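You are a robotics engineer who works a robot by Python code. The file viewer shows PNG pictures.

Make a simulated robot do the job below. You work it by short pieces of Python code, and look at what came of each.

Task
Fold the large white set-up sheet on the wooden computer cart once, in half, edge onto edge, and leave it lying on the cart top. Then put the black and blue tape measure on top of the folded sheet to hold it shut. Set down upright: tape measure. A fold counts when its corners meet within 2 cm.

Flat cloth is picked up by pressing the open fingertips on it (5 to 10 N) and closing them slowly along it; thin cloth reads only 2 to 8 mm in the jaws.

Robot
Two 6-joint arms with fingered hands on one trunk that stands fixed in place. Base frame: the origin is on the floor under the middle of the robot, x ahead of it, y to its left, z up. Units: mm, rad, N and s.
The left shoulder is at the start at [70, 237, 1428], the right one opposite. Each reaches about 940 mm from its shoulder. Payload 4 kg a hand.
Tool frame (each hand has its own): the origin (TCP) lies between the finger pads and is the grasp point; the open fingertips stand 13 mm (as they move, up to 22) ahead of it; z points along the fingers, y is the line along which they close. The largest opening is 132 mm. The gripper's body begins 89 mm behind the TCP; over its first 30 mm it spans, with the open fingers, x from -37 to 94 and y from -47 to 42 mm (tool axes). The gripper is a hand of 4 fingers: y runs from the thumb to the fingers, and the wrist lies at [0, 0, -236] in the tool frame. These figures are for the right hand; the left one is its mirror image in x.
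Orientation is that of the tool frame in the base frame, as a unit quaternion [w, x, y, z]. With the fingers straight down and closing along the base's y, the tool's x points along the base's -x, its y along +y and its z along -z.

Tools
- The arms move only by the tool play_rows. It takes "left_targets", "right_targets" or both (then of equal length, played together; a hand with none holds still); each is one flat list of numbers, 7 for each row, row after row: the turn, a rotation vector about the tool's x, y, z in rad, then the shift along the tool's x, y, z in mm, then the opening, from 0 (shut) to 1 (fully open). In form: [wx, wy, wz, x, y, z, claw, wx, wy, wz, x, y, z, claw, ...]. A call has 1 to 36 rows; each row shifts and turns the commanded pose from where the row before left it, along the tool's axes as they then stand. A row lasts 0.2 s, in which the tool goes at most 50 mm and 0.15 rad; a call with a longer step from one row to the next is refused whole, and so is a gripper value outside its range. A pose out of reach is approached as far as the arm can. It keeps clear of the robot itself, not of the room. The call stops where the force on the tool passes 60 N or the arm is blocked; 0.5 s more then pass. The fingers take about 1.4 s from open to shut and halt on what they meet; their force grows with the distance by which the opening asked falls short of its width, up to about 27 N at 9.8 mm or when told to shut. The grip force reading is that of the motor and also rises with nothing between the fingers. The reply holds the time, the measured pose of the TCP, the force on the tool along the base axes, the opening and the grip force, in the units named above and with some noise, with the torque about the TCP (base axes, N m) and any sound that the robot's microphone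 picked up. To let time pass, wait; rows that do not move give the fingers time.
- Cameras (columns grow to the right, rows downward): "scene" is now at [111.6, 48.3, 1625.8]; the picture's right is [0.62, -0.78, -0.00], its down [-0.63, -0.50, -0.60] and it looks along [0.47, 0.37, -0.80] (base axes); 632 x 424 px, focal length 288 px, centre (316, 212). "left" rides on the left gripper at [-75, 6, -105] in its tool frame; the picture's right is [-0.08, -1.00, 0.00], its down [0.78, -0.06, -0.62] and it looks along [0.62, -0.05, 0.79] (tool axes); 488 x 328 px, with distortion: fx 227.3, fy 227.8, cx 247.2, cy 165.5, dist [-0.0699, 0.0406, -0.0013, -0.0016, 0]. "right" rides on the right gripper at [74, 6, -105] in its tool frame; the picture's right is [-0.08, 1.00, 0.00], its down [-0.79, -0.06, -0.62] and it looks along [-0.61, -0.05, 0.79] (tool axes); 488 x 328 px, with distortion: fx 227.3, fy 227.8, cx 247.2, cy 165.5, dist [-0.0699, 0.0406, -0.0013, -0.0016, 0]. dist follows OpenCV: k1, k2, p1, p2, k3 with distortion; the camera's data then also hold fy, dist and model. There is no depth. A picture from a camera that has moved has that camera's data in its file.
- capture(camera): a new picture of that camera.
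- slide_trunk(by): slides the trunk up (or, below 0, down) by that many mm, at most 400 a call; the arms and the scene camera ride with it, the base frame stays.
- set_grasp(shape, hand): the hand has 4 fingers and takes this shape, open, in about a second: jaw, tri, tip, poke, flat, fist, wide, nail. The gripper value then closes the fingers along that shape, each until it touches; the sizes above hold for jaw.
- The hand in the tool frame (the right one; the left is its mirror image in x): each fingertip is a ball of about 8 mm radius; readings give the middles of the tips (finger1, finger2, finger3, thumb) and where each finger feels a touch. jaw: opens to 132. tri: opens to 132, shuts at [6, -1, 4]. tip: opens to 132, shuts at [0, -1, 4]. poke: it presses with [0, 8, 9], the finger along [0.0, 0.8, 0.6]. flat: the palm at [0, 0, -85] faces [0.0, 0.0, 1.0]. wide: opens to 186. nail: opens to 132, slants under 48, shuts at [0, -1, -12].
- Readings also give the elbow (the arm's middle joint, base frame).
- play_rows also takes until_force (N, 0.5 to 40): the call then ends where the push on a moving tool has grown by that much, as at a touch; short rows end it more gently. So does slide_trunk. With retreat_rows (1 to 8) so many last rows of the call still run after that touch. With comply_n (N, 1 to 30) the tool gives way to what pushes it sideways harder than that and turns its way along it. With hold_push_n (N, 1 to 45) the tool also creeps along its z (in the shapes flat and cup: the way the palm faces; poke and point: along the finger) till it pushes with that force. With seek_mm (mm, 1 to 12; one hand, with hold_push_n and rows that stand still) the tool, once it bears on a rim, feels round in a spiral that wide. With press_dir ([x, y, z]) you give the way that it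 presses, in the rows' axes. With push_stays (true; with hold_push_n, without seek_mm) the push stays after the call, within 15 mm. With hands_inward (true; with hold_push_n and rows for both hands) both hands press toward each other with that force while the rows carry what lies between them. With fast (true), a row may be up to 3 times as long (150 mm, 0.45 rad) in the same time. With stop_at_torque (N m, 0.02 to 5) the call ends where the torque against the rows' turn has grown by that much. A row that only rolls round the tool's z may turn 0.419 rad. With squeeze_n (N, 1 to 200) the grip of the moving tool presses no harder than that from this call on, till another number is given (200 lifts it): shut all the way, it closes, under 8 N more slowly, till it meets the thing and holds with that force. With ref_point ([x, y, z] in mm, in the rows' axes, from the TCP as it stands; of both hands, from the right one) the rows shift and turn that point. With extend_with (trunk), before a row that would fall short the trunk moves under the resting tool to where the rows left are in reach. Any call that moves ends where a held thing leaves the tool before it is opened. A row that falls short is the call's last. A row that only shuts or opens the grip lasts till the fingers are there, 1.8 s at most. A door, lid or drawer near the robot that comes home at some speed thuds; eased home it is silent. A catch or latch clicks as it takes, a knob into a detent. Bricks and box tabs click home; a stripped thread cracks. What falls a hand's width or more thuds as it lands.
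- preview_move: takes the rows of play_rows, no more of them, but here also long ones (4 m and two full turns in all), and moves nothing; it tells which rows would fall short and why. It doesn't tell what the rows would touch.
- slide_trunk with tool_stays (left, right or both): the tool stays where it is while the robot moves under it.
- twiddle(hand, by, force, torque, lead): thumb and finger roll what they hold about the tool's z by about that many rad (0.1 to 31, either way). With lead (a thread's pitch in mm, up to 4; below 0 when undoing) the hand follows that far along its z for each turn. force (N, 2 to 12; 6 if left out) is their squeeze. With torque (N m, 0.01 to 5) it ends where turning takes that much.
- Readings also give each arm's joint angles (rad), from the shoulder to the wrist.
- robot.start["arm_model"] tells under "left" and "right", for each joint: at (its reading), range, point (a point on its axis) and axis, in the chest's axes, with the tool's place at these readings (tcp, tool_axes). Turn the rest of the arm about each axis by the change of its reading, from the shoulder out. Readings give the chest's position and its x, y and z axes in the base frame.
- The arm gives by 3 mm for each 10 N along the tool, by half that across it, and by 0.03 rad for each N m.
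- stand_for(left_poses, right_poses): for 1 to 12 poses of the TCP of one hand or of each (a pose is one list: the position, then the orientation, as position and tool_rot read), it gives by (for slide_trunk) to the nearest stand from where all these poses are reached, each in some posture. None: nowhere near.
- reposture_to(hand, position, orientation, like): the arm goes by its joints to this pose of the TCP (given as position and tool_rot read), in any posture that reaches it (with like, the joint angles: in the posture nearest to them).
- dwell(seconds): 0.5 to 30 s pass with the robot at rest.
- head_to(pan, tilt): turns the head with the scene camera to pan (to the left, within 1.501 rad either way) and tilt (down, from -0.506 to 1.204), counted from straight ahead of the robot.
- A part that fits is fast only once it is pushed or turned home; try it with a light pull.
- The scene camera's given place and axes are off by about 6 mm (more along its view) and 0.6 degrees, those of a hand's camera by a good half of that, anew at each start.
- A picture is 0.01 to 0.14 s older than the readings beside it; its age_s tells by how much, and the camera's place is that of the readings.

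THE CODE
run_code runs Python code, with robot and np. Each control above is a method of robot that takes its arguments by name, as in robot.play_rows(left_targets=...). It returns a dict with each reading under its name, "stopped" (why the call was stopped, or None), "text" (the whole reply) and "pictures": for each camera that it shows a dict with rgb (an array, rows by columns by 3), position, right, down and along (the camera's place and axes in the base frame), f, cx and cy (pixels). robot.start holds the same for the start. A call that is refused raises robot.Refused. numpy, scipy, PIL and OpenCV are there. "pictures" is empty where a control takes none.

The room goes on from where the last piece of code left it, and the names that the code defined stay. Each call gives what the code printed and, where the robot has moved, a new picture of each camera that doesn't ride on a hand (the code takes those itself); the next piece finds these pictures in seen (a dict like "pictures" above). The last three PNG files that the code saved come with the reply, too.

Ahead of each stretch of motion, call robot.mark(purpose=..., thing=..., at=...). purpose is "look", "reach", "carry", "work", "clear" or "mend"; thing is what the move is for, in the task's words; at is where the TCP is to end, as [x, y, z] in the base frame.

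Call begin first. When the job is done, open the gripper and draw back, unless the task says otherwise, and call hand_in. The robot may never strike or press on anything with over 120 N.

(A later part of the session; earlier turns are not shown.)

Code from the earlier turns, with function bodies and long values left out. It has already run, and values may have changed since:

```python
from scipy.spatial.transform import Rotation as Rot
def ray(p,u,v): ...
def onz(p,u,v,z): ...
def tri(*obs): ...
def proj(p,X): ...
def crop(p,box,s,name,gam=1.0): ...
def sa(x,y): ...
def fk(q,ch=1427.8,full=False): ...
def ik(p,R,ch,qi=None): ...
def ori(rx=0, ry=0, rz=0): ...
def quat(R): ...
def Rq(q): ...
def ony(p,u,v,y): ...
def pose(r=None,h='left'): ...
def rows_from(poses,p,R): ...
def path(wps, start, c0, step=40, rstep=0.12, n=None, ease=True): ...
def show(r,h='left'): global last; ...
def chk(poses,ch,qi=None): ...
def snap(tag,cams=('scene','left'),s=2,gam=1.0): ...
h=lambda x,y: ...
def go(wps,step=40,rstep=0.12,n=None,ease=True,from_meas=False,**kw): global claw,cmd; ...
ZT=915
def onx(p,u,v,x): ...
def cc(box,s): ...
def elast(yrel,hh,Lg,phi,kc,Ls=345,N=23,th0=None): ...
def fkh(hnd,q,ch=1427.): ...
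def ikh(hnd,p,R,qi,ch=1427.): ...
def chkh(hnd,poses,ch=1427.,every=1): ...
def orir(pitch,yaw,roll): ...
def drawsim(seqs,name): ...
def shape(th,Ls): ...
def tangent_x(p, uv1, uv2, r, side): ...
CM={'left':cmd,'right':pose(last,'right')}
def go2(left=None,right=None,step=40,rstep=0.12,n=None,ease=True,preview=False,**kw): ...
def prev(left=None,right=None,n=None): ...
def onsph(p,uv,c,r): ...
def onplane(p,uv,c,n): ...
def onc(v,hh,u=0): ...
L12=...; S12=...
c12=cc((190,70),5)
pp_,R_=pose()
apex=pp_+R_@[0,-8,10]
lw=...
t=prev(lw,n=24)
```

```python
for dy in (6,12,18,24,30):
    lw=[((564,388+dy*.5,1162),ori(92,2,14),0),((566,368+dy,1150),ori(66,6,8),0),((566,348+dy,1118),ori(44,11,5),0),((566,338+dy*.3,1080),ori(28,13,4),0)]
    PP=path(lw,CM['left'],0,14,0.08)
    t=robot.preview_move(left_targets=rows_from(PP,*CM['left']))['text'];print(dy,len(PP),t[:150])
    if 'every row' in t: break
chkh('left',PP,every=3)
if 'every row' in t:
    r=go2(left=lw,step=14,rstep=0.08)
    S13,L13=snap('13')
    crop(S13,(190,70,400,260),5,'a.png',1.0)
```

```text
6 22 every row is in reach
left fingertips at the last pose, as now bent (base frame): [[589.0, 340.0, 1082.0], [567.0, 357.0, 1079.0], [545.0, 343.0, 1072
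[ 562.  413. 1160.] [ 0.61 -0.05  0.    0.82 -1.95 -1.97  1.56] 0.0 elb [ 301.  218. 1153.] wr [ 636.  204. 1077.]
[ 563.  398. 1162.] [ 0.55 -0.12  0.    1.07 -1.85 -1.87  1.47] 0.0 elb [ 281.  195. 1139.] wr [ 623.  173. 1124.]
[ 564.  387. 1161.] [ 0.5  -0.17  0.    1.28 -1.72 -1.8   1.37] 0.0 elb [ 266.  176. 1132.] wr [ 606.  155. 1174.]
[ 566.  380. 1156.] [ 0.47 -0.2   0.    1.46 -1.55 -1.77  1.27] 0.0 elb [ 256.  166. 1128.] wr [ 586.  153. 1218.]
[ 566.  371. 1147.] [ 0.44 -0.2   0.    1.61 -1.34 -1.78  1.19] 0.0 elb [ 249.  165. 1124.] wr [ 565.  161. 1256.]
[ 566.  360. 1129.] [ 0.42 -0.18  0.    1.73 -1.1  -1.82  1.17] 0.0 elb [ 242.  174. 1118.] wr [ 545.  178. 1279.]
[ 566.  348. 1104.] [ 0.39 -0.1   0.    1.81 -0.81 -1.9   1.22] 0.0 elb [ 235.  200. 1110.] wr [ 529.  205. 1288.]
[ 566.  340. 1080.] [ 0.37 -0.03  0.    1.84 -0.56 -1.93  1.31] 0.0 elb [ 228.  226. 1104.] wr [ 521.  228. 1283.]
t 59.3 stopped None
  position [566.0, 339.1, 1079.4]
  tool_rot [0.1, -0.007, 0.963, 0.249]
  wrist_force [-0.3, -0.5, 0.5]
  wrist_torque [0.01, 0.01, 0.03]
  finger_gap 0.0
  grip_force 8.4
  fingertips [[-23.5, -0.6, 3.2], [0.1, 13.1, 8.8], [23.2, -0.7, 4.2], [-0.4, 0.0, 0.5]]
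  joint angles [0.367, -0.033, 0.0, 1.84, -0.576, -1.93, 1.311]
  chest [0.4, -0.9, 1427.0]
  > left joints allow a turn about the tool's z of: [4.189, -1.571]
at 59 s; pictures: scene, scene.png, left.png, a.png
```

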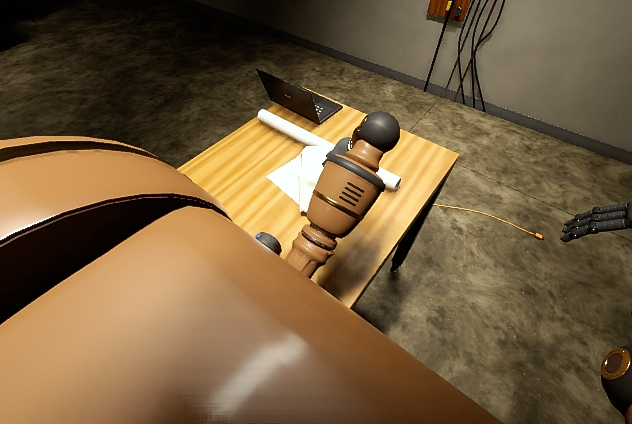

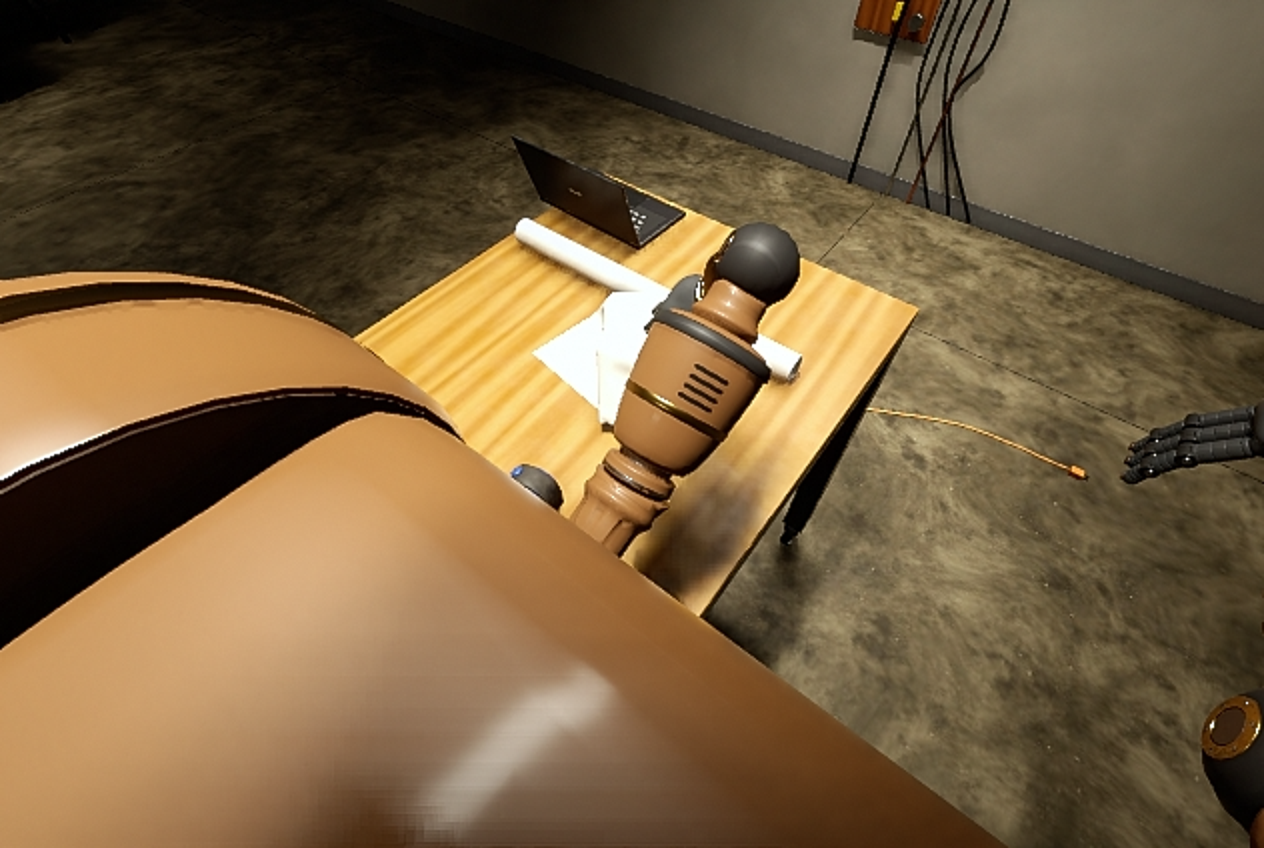

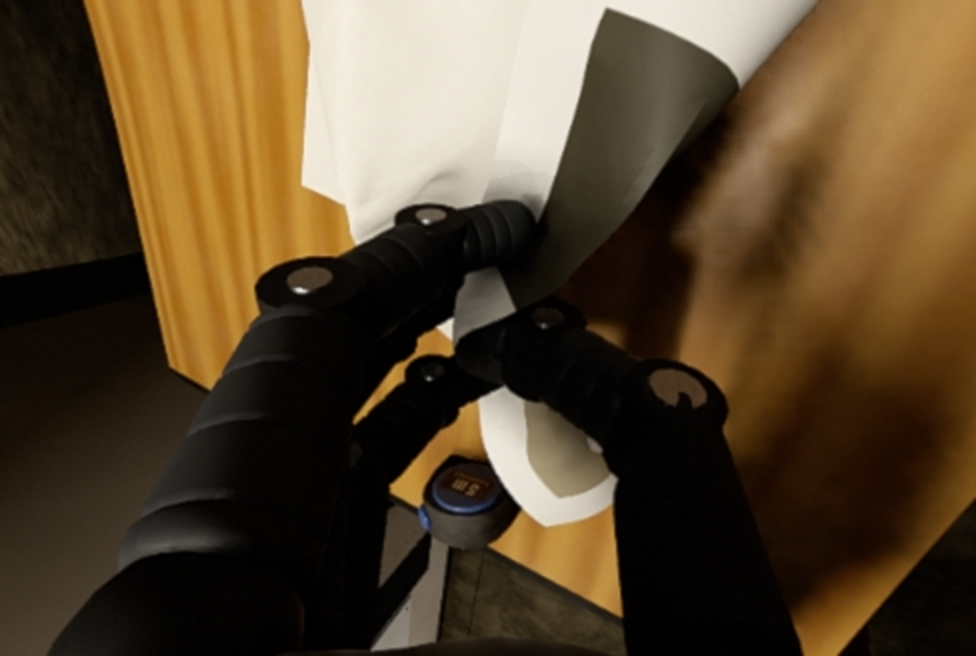

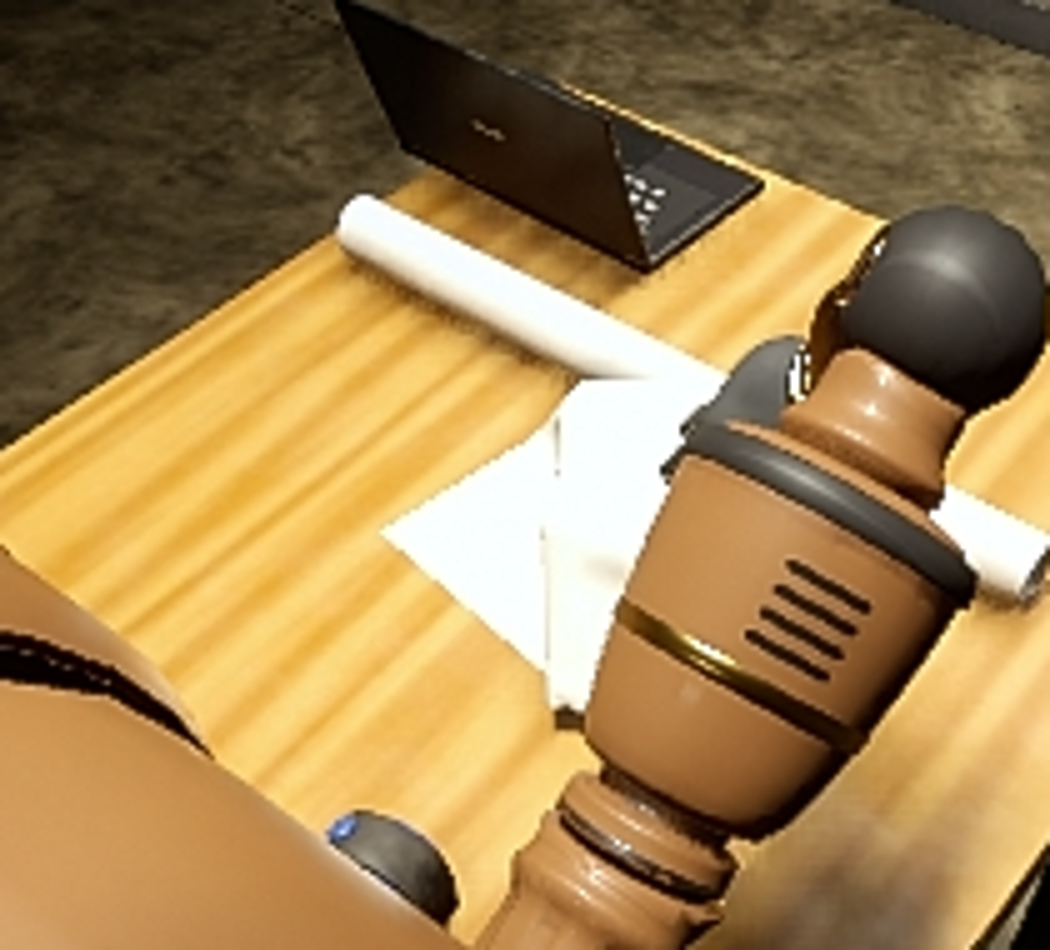

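```python
c13=c12
pp_,R_=pose();apex=pp_+R_@[0,-8,10];print(apex)
print('corner',tri((S13,*c13(380,532)),(L13,*h(303,184))),onz(S13,*c13(380,532),ZT),onz(L13,*h(303,184),ZT))
for xy in [(450,482),(520,445),(548,420),(580,378),(465,600),(545,670),(550,708),(556,728),(600,570)]: print('S',xy,onz(S13,*c13(*xy),ZT))
for xy in [(304,110),(309,45),(303,0),(345,205),(355,243),(440,180)]: print('L',xy,onz(L13,*h(*xy),ZT))
print('dimple',tri((S13,*c13(605,572)),(L13,*h(435,180))))
print('ridge end',tri((S13,*c13(548,705)),(L13,*h(440,328))))
crop(L13,(130,0,420,280),4,'b.png',2.5)
crop(S13,(255,130,335,225),11,'a.png',6)
```

```text
[ 568.4   336.91 1067.01]
corner (array([539.76, 602.57, 920.96]), [np.float64(4.609134428916236), np.float64(4.609134428916079)]) [546.56 612.95 915.  ] [537.72 602.65 915.  ]
S (450, 482) [612.17 608.6  915.  ]
S (520, 445) [671.42 594.95 915.  ]
S (548, 420) [704.24 596.42 915.  ]
S (580, 378) [754.73 607.87 915.  ]
S (465, 600) [536.77 525.53 915.  ]
S (545, 670) [524.49 445.94 915.  ]
S (550, 708) [503.41 423.88 915.  ]
S (556, 728) [493.94 411.   915.  ]
S (600, 570) [612.6  472.79 915.  ]
L (304, 110) [594.21 598.37 915.  ]
L (309, 45) [638.09 590.83 915.  ]
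L (303, 0) [664.88 595.09 915.  ]
L (345, 205) [530.32 556.19 915.  ]
L (355, 243) [501.99 545.47 915.  ]
L (440, 180) [566.03 469.31 915.  ]
dimple (array([575.81, 437.66, 968.09]), [np.float64(0.07071083116337873), np.float64(0.07071083116327706)])
ridge end (array([484.83, 417.35, 957.82]), [np.float64(12.183142134497958), np.float64(12.183142134497976)])
at 59 s; pictures: b.png, a.png
```

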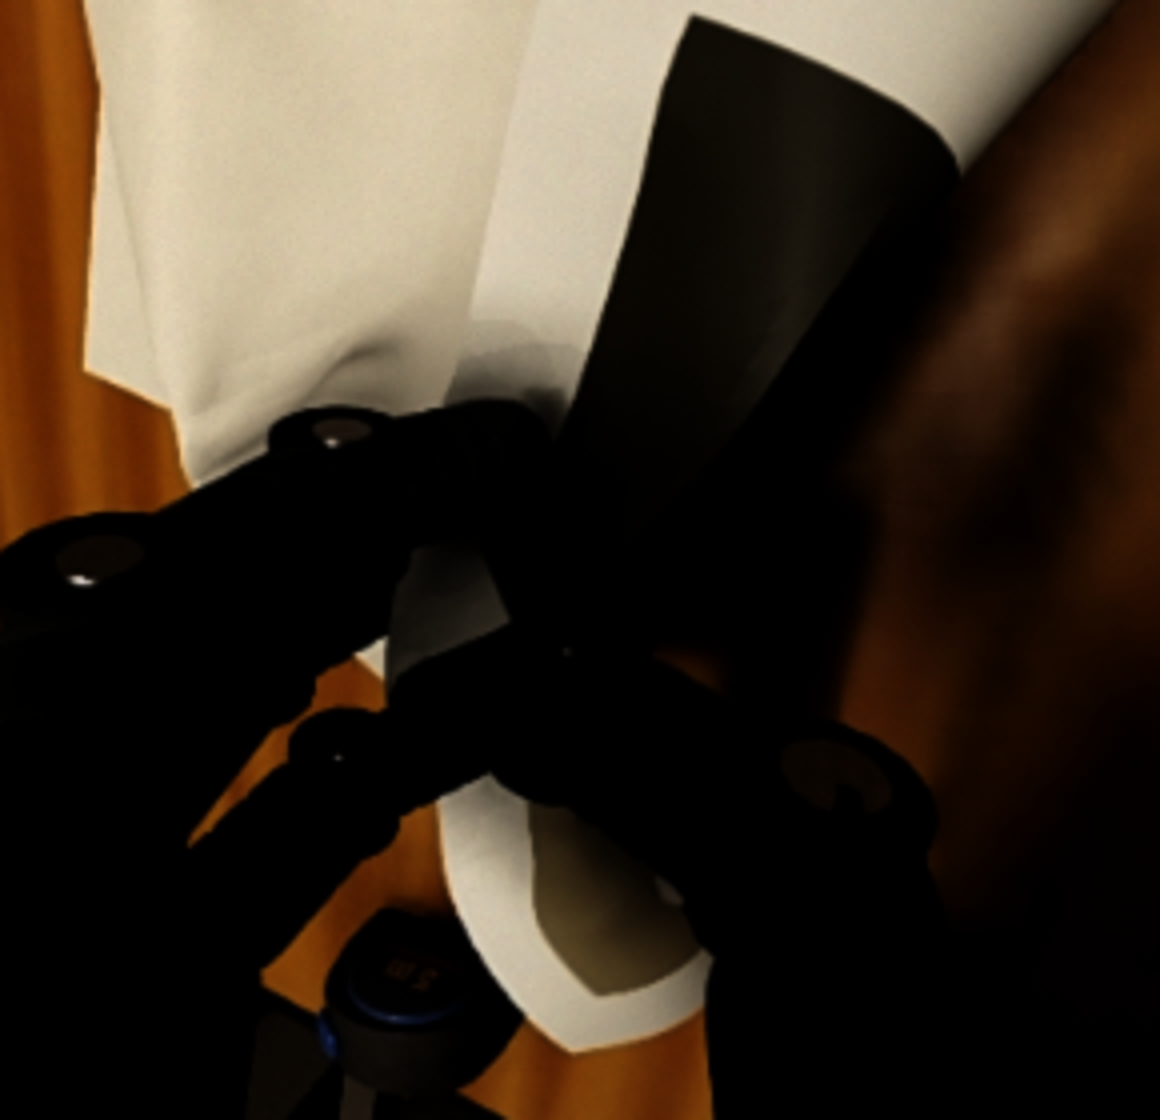

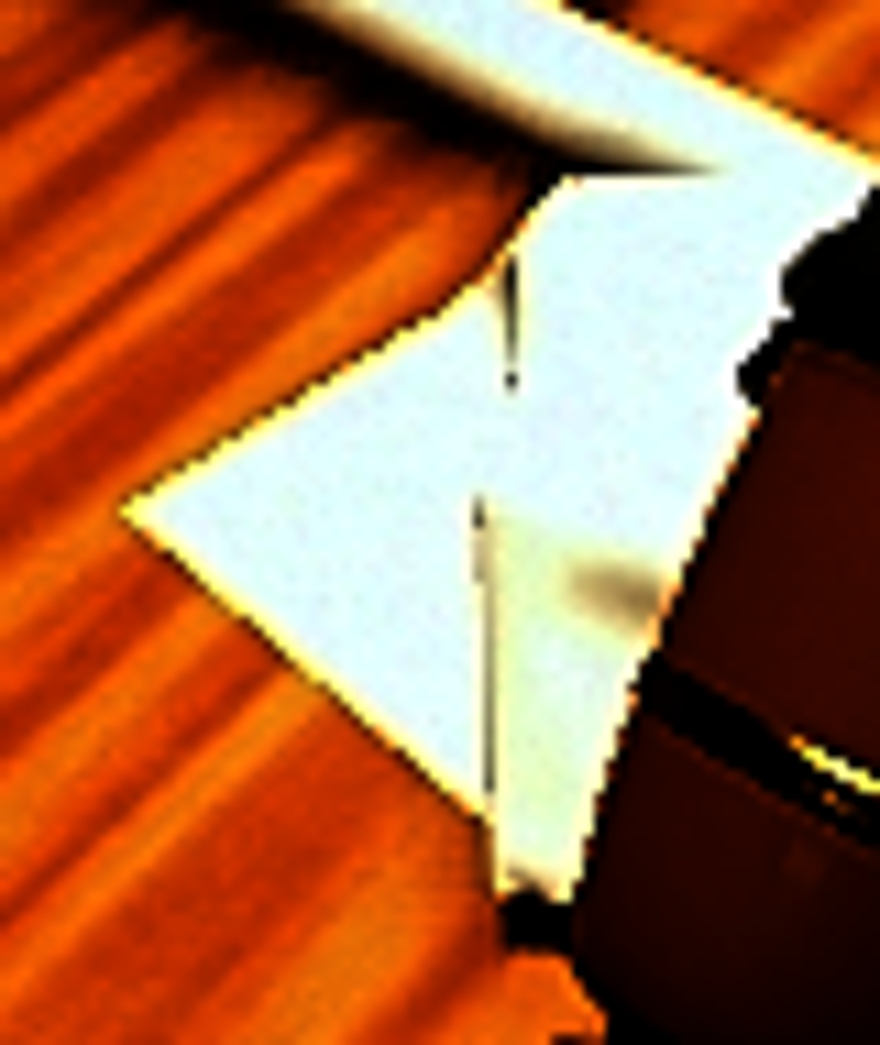

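```python
lw=[((555,315,1058),ori(20,12,17),0),((546,290,1015),ori(4,6,24),0)]
PP=path(lw,CM['left'],0,12,0.07)
t=robot.preview_move(left_targets=rows_from(PP,*CM['left']))['text'];print(len(PP),t[:250])
chkh('left',PP,every=3)
if 'every row' in t:
    r=go2(left=lw,step=12,rstep=0.07)
    S14,L14=snap('14')
    crop(S14,(190,70,400,260),5,'a.png',2.0)
```

```text
11 left hand would fall short: row 6, 7, 8 (row 6: joint 5 at its end (1 is at the shoulder); short by 8.0 mm and 0.07 rad; no clear posture reaches the last pose from here; it does with the tool turned by [-0.244, -0.105, -0.035] rad about the base axe
[ 565.  338. 1079.] [ 0.37 -0.03  0.    1.84 -0.56 -1.94  1.34] 0.0 elb [ 228.  226. 1105.] wr [ 521.  228. 1283.]
[ 557.  321. 1065.] [ 0.38 -0.04  0.    1.81 -0.51 -2.    1.52] 0.0 elb [ 232.  223. 1107.] wr [ 529.  225. 1279.]
[ 551.  305. 1044.] [ 0.35 -0.01  0.    1.8  -0.34 -2.01  1.72] 9.2 elb [ 223.  234. 1102.] wr [ 525.  235. 1263.]
[ 546.  292. 1019.] [ 0.33  0.08  0.    1.78 -0.06 -2.01  1.92] 7.5 elb [ 216.  264. 1100.] wr [ 525.  261. 1248.]
[ 546.  290. 1015.] [ 0.33  0.09  0.    1.77 -0.02 -2.01  1.95] 6.2 elb [ 215.  268. 1100.] wr [ 526.  265. 1246.]
at 59 s; pictures: scene
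```

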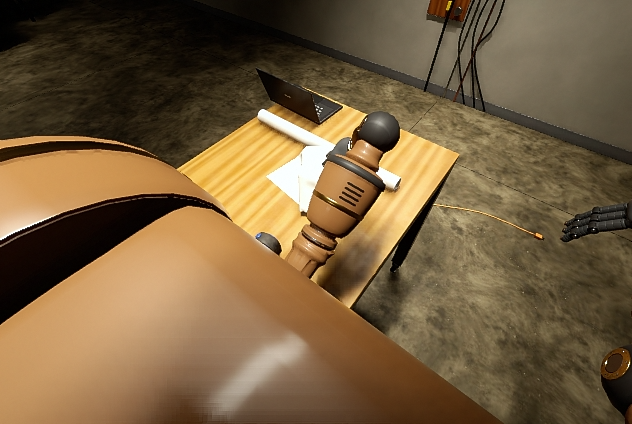

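```python
lw=[((556,312,1045),ori(21,14,17),0),((548,285,998),ori(4,7,24),0)]
PP=path(lw,CM['left'],0,12,0.07)
t=robot.preview_move(left_targets=rows_from(PP,*CM['left']))['text'];print(len(PP),t[:250])
chkh('left',PP,every=3)
if 'every row' in t:
    r=go2(left=lw,step=12,rstep=0.07)
    S14,L14=snap('14')
    crop(S14,(190,70,400,260),5,'a.png',2.0)
```

```text
11 every row is in reach
left fingertips at the last pose, as now bent (base frame): [[570.0, 295.0, 998.0], [543.0, 300.0, 990.0], [528.0, 277.0, 991.0], [548.0, 286.0, 997.0]]
[ 565.  337. 1077.] [ 0.37 -0.03  0.    1.84 -0.56 -1.94  1.34] 0.0 elb [ 227.  225. 1104.] wr [ 521.  227. 1281.]
[ 558.  317. 1053.] [ 0.35 -0.06  0.    1.8  -0.53 -1.95  1.53] 0.0 elb [ 222.  215. 1102.] wr [ 524.  218. 1265.]
[ 552.  300. 1026.] [ 0.34 -0.02  0.    1.77 -0.34 -1.99  1.74] 0.0 elb [ 219.  231. 1100.] wr [ 527.  232. 1251.]
[ 548.  286. 1001.] [ 0.33  0.06  0.    1.75 -0.09 -1.98  1.92] 0.0 elb [ 213.  257. 1098.] wr [ 528.  255. 1235.]
[548. 285. 998.] [ 0.32  0.07  0.    1.74 -0.05 -1.98  1.94] 0.0 elb [ 213.  260. 1098.] wr [ 528.  258. 1232.]
t 61.8 stopped None
  position [547.6, 285.5, 997.0]
  tool_rot [0.05, -0.206, 0.976, 0.05]
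  wrist_force [0.5, 0.3, -0.2]
  wrist_torque [0.02, -0.01, -0.05]
  finger_gap 0.0
  grip_force 8.8
  fingertips [[-23.5, -0.6, 3.2], [0.1, 13.1, 8.8], [22.7, -1.1, 2.8], [-0.4, 0.0, 0.5]]
  joint angles [0.323, 0.065, 0.0, 1.74, -0.063, -1.981, 1.944]
  chest [0.4, -0.9, 1427.0]
  > left joints allow a turn about the tool's z of: [4.887, -1.047]
at 62 s; pictures: scene, scene.png, left.png, a.png
```

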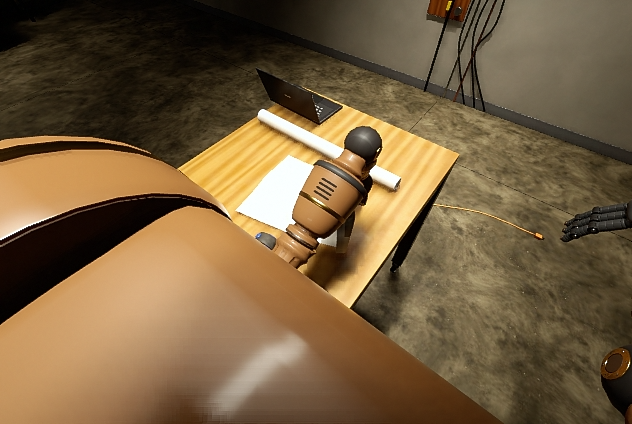

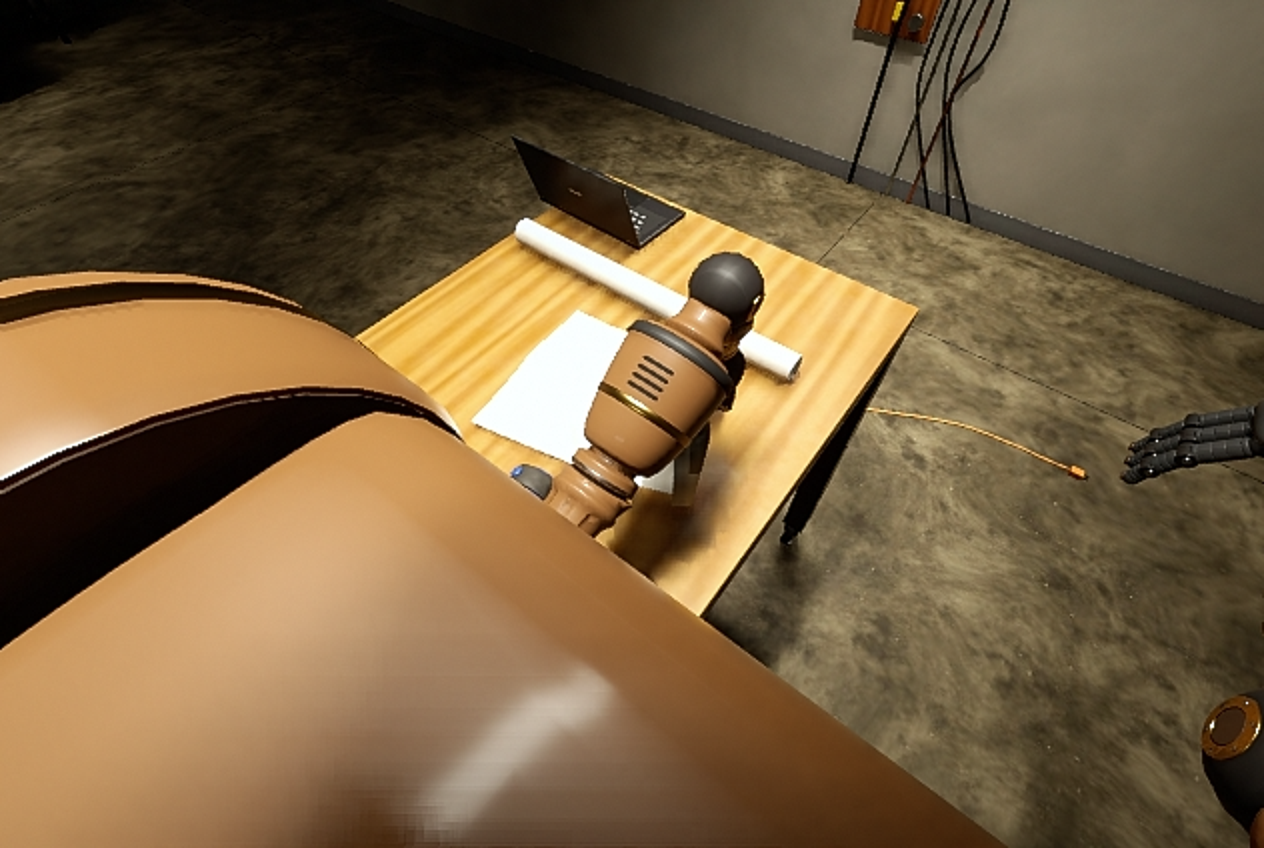

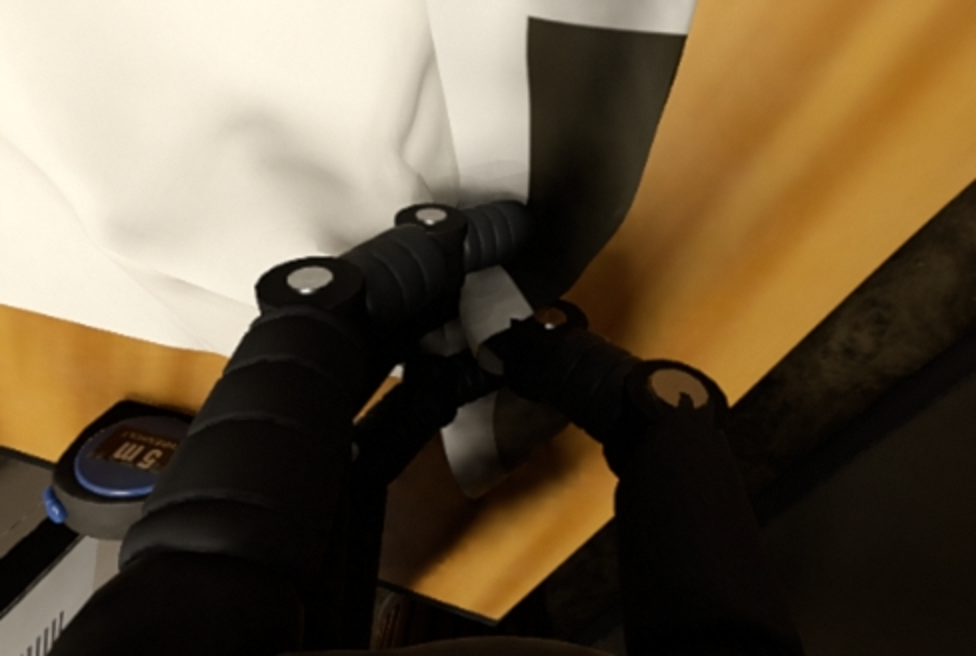

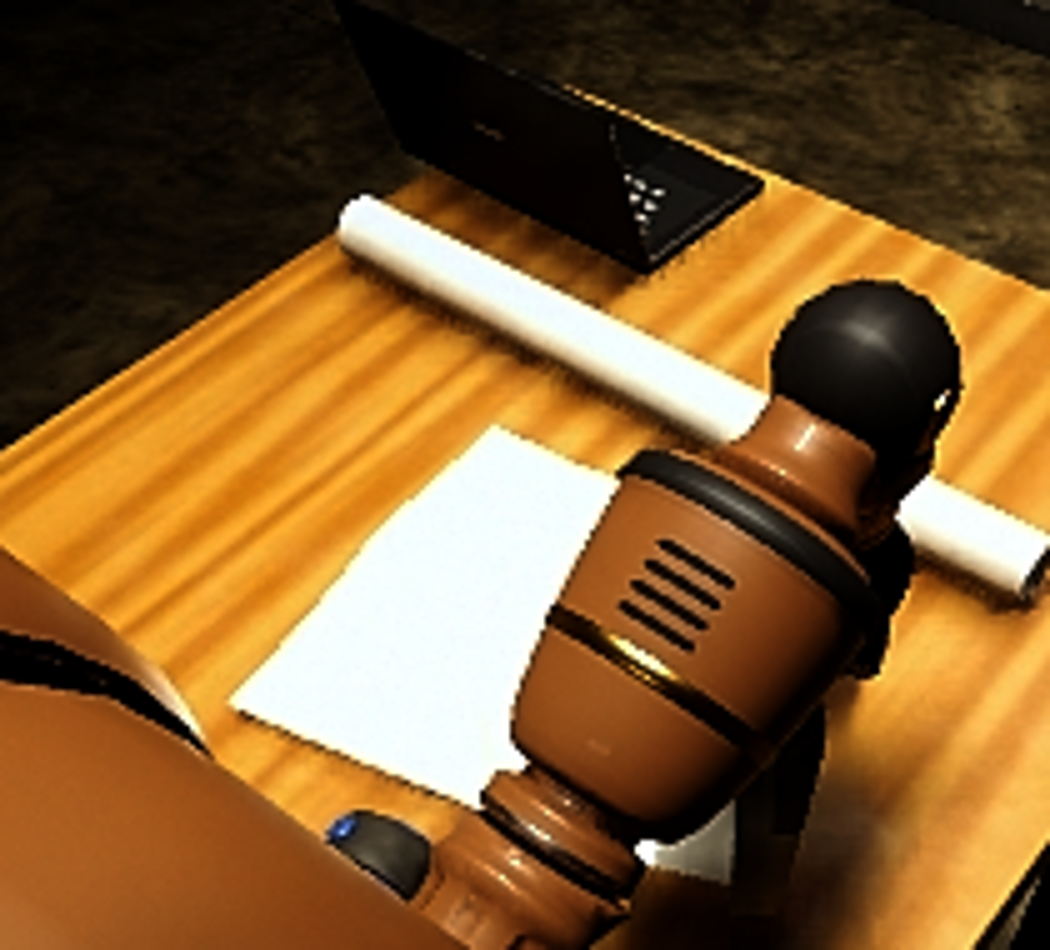

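```python
pp_,R_=pose();apex=pp_+R_@[0,-8,10];print(apex)
for xy in [(230,706),(496,425),(365,543),(620,476),(480,805),(660,868),(728,885),(735,915)]: print('S',xy,onz(S14,*c12(*xy),ZT))
for xy in [(0,303),(100,330),(225,356),(400,376),(472,500)]: print('L',xy,onz(L14,*h(*xy),ZT))
print(tri((S14,*c12(770,915)),(L14,*h(472,500))))
crop(L14,(0,0,370,270),3.2,'b.png',2.0)
crop(S14,(300,190,390,280),10,'a.png',0.6)
```

```text
[551.63 279.4  986.48]
S (230, 706) [381.31 580.85 915.  ]
S (496, 425) [676.72 622.83 915.  ]
S (365, 543) [532.87 613.83 915.  ]
S (620, 476) [691.26 518.69 915.  ]
S (480, 805) [422.95 409.81 915.  ]
S (660, 868) [454.79 300.15 915.  ]
S (728, 885) [469.89 263.06 915.  ]
S (735, 915) [456.72 248.62 915.  ]
L (0, 303) [375.52 501.56 915.  ]
L (100, 330) [385.48 452.35 915.  ]
L (225, 356) [405.97 385.7  915.  ]
L (400, 376) [445.63 295.49 915.  ]
L (472, 500) [376.68 216.12 915.  ]
(array([439.69, 230.19, 964.81]), [np.float64(10.70803853418642), np.float64(10.708038534186542)])
at 62 s; pictures: b.png, a.png
```

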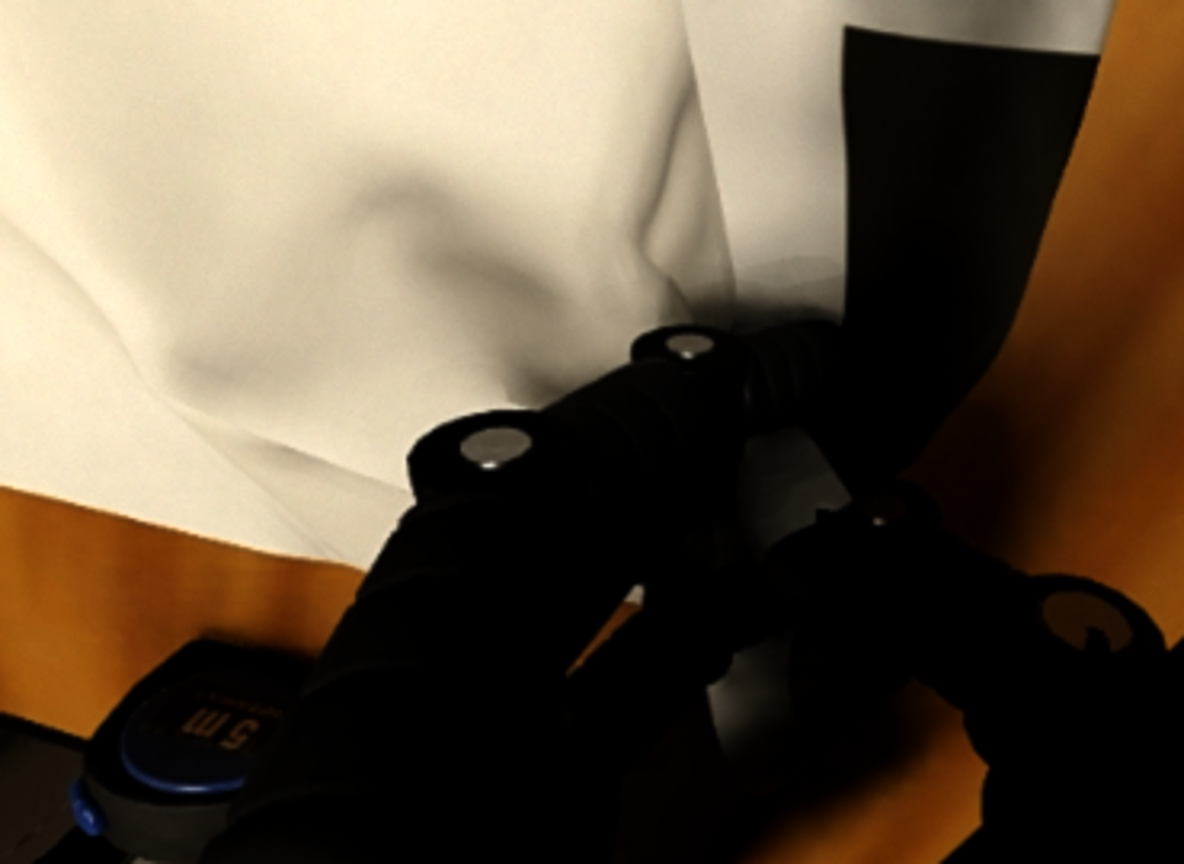

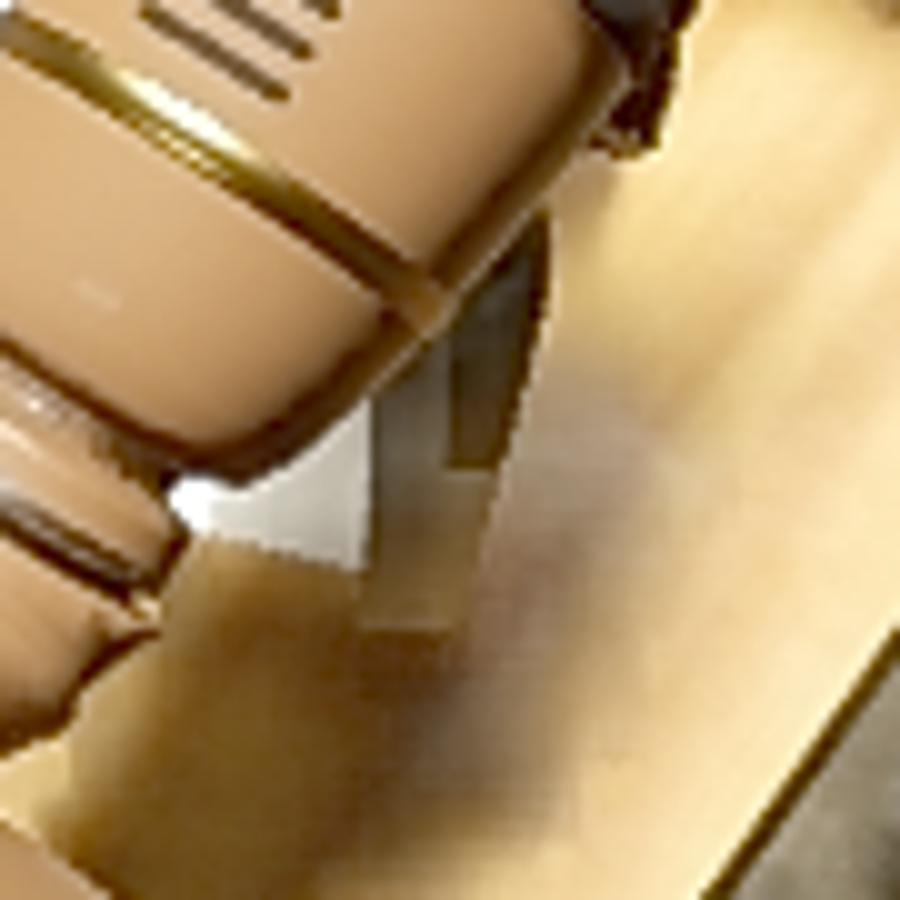

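```python
Rc=CM['left'][1]
def tip(th,yaw=0,ax=6,R=None):
    R=Rc if R is None else R
    u=np.array([np.cos(np.radians(ax)),np.sin(np.radians(ax)),0])
    return Rot.from_euler('z',yaw,degrees=True).as_matrix()@Rot.from_rotvec(u*np.radians(th)).as_matrix()@R
lw=[((552,278,1008),tip(-22,-1),0),((556,280,1065),tip(-50,-2),0),((560,295,1150),tip(-76,-4),0)]
PP=path(lw,CM['left'],0,14,0.08)
t=robot.preview_move(left_targets=rows_from(PP,*CM['left']))['text'];print(len(PP),t[:250])
chkh('left',PP+path([((556,370,1120),tip(-80,-4),0),((553,410,1030),tip(-70,-4),0),((550,425,965),tip(-45,-4),0)],PP[-1][:2],0),every=3)
```

```text
20 every row is in reach
left fingertips at the last pose, as now bent (base frame): [[583.0, 297.0, 1144.0], [557.0, 291.0, 1134.0], [540.0, 287.0, 1156.0], [561.0, 294.0, 1150.0]]
[548. 284. 998.] [ 0.32  0.08  0.    1.74 -0.01 -1.98  1.96] 0.0 elb [ 212.  266. 1098.] wr [ 528.  264. 1233.]
[ 551.  279. 1002.] [ 0.32  0.21  0.    1.74  0.35 -1.94  2.08] 0.0 elb [ 209.  313. 1104.] wr [ 526.  307. 1236.]
[ 553.  278. 1012.] [ 0.31  0.36  0.    1.7   0.72 -1.84  2.16] 0.0 elb [ 201.  362. 1117.] wr [ 524.  357. 1233.]
[ 554.  279. 1038.] [ 0.31  0.49  0.    1.65  1.07 -1.73  2.19] 0.0 elb [ 195.  404. 1134.] wr [ 523.  405. 1235.]
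[ 556.  280. 1070.] [ 0.31  0.58  0.    1.59  1.37 -1.65  2.17] 0.0 elb [ 190.  433. 1151.] wr [ 523.  447. 1234.]
[ 558.  286. 1106.] [ 0.33  0.64  0.    1.5   1.63 -1.62  2.12] 0.0 elb [ 191.  451. 1165.] wr [ 526.  483. 1232.]
[ 560.  294. 1145.] [ 0.35  0.68  0.    1.42  1.85 -1.62  2.08] 0.0 elb [ 195.  461. 1176.] wr [ 529.  512. 1230.]
[ 558.  337. 1140.] [ 0.37  0.72  0.    1.27  1.94 -1.67  1.97] 0.0 elb [ 197.  473. 1188.] wr [ 528.  560. 1212.]
[ 554.  401. 1060.] [ 0.46  0.7   0.    0.93  1.77 -1.79  1.69] 0.0 elb [ 218.  468. 1196.] wr [ 524.  617. 1150.]
[551. 420. 990.] [ 0.43  0.68  0.    0.94  1.49 -1.7   1.61] 0.0 elb [ 215.  462. 1187.] wr [ 523.  604. 1136.]
[550. 425. 965.] [ 0.37  0.67  0.    1.1   1.3  -1.63  1.69] 0.0 elb [ 200.  459. 1176.] wr [ 523.  572. 1148.]
at 62 s; pictures: scene
```

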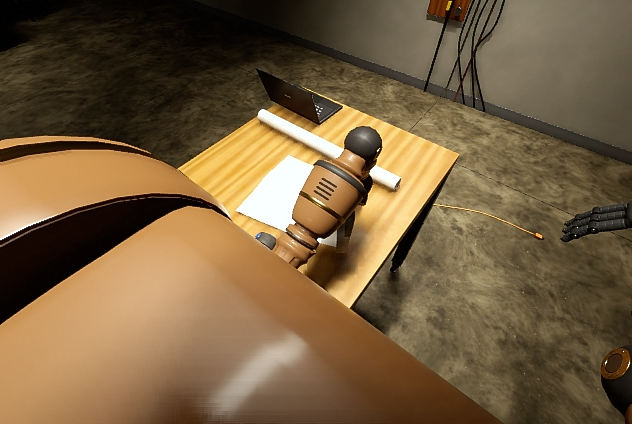

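```python
lw=[((552,278,1008),tip(-22,-1),0),((556,280,1060),tip(-50,-2),0),((560,295,1130),tip(-78,-4),0)]
r=go2(left=lw,step=14,rstep=0.08,squeeze_n=12)
S15,L15=snap('15')
crop(S15,(210,100,410,280),5.5,'a.png',1.3)
```

```text
t 66.9 stopped None
  position [560.8, 296.1, 1129.9]
  tool_rot [-0.043, -0.168, 0.793, -0.584]
  wrist_force [0.9, -0.3, 0.2]
  wrist_torque [0.03, 0.0, -0.03]
  finger_gap 0.0
  grip_force 11.8
  fingertips [[-23.5, -3.3, 3.3], [0.1, 13.1, 8.8], [22.4, -1.9, 3.3], [-0.4, 0.0, 0.5]]
  joint angles [0.342, 0.658, 0.0, 1.361, 1.88, -1.618, 2.021]
  chest [0.2, -0.8, 1427.0]
  > left joints allow a turn about the tool's z of: [4.887, -0.873]
at 67 s; pictures: scene, scene.png, left.png, a.png
```

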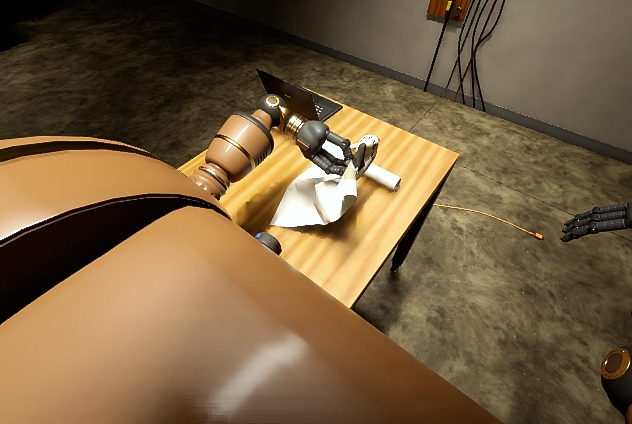

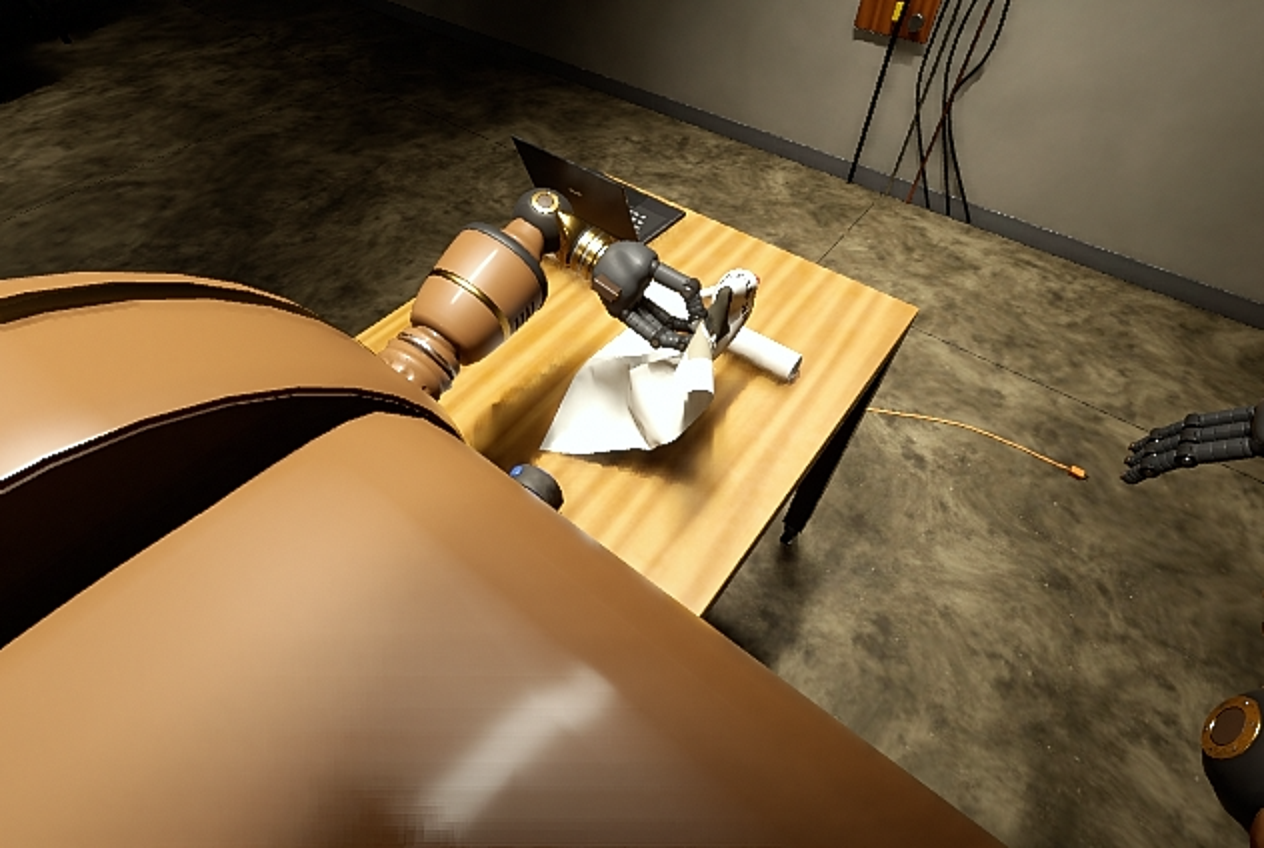

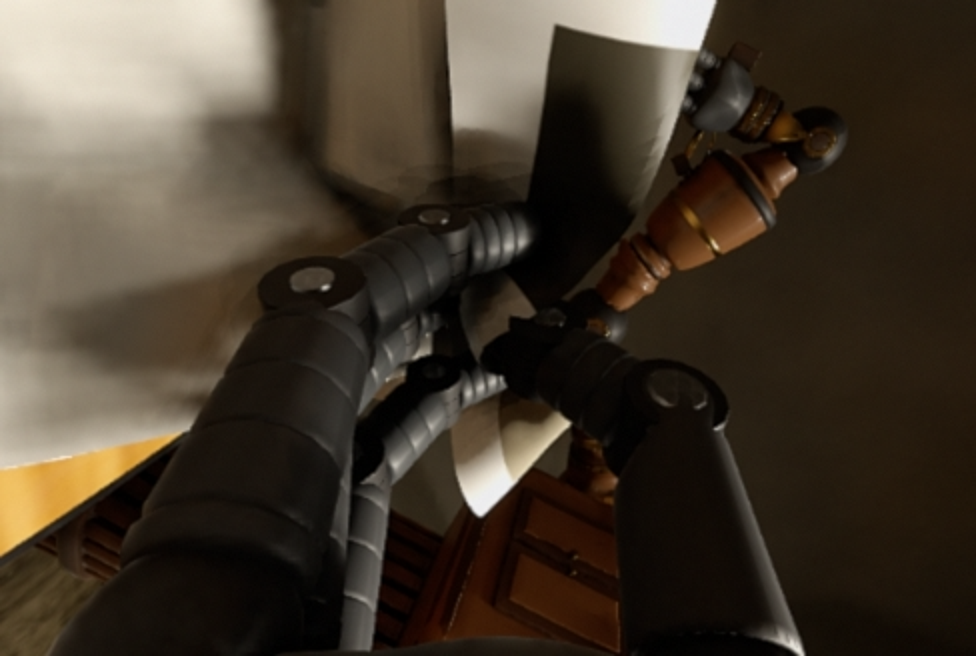

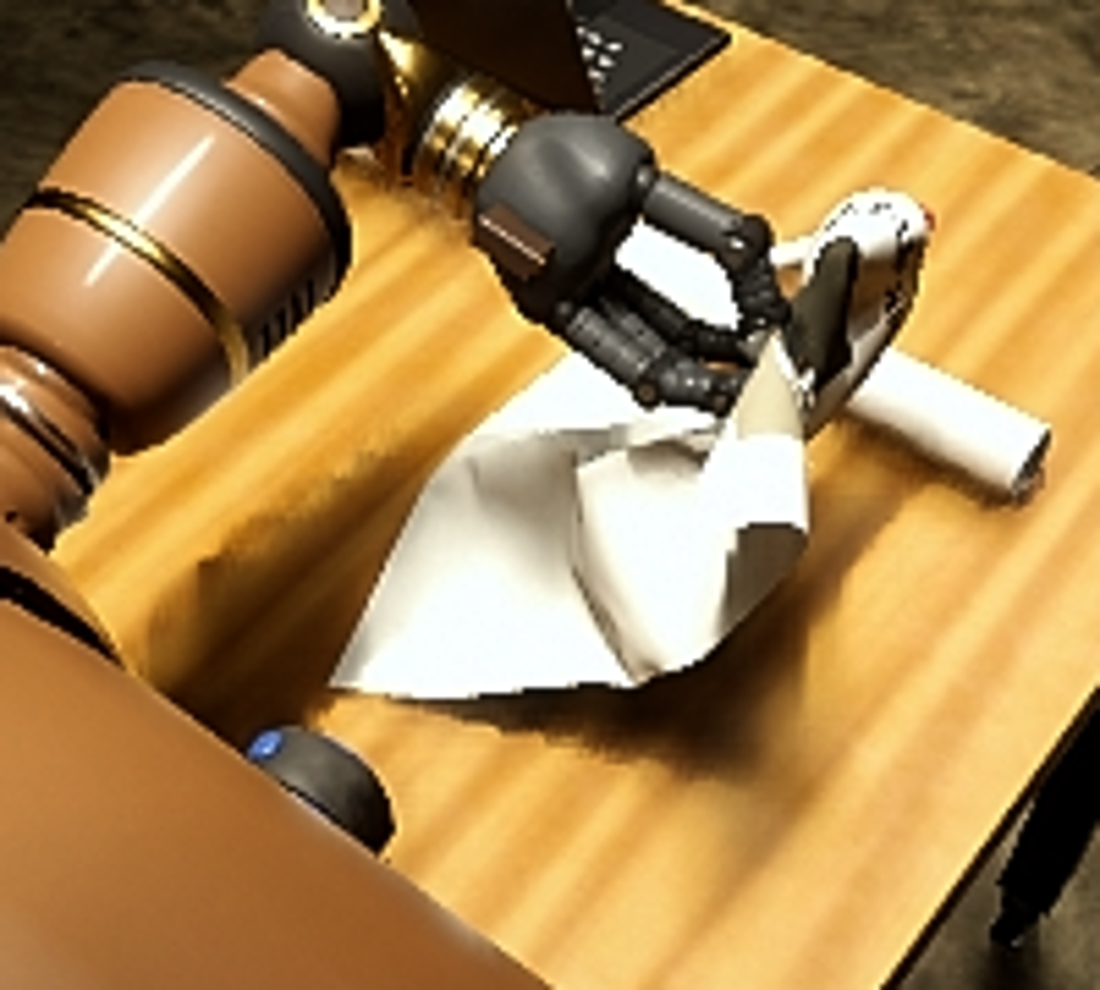

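```python
c15=cc((210,100),5.5)
pp_,R_=pose();apex=pp_+R_@[0,0,5];print(apex)
NRp=onz(S15,*c15(330,685),ZT);print('NR',NRp,np.linalg.norm(NRp-apex))
for xy in [(440,698),(540,688),(635,685),(700,660),(760,600),(805,540)]:
    print('near',xy,onx(S15,*c15(*xy),420),onx(S15,*c15(*xy),450),onz(S15,*c15(*xy),ZT))
print('ridge end',onsph(S15,c15(462,440),NRp,145),onsph(S15,c15(570,352),NRp,220))
for xy in [(450,712),(560,738),(640,765),(740,775),(800,740),(810,620)]: print('shadow',onz(S15,*c15(*xy),ZT))
for xy in [(0,468),(100,450),(185,432)]: print('L',onz(L15,*h(*xy),ZT),onx(L15,*h(*xy),430))
print('tail near',tri((S15,*c15(775,522)),(L15,*h(482,517))))
crop(S15,(260,125,390,235),8.5,'a.png',2.6)
crop(L15,(0,0,300,270),3.6,'b.png',0.8)
```

```text
[ 561.44  291.4  1128.33]
NR [410.39 463.07 915.  ] 312.7243065365057
near (440, 698) [420.   387.07 960.69] [450.   420.   896.05] [441.21 410.35 915.  ]
near (540, 688) [ 420.    319.37 1030.57] [450.   345.72 972.72] [479.94 372.02 915.  ]
near (635, 685) [ 420.    266.47 1080.4 ] [ 450.    287.68 1027.41] [513.63 332.65 915.  ]
near (700, 660) [ 420.    236.08 1124.72] [ 450.    254.33 1076.03] [549.22 314.69 915.  ]
near (760, 600) [ 420.    213.75 1180.7 ] [ 450.    229.83 1137.46] [604.32 312.55 915.  ]
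near (805, 540) [ 420.    200.32 1223.84] [ 450.    215.09 1184.79] [657.26 317.16 915.  ]
ridge end (array([ 534.06,  468.22, 1002.34]), array([ 534.06,  468.22, 1002.34])) (array([ 588.94,  437.1 , 1044.33]), array([ 588.94,  437.1 , 1044.33]))
shadow [437.72 400.07 915.  ]
shadow [461.57 343.18 915.  ]
shadow [474.58 299.61 915.  ]
shadow [502.19 254.86 915.  ]
shadow [539.81 242.32 915.  ]
shadow [610.03 282.42 915.  ]
L [332.44 287.8  915.  ] [430.   330.28 991.3 ]
L [298.8  236.65 915.  ] [ 430.    308.86 1006.74]
L [254.79 163.28 915.  ] [ 430.    283.53 1022.6 ]
tail near (array([ 452.22,  245.18, 1166.21]), [np.float64(14.776887948946108), np.float64(14.776887948946024)])
at 67 s; pictures: a.png, b.png
```

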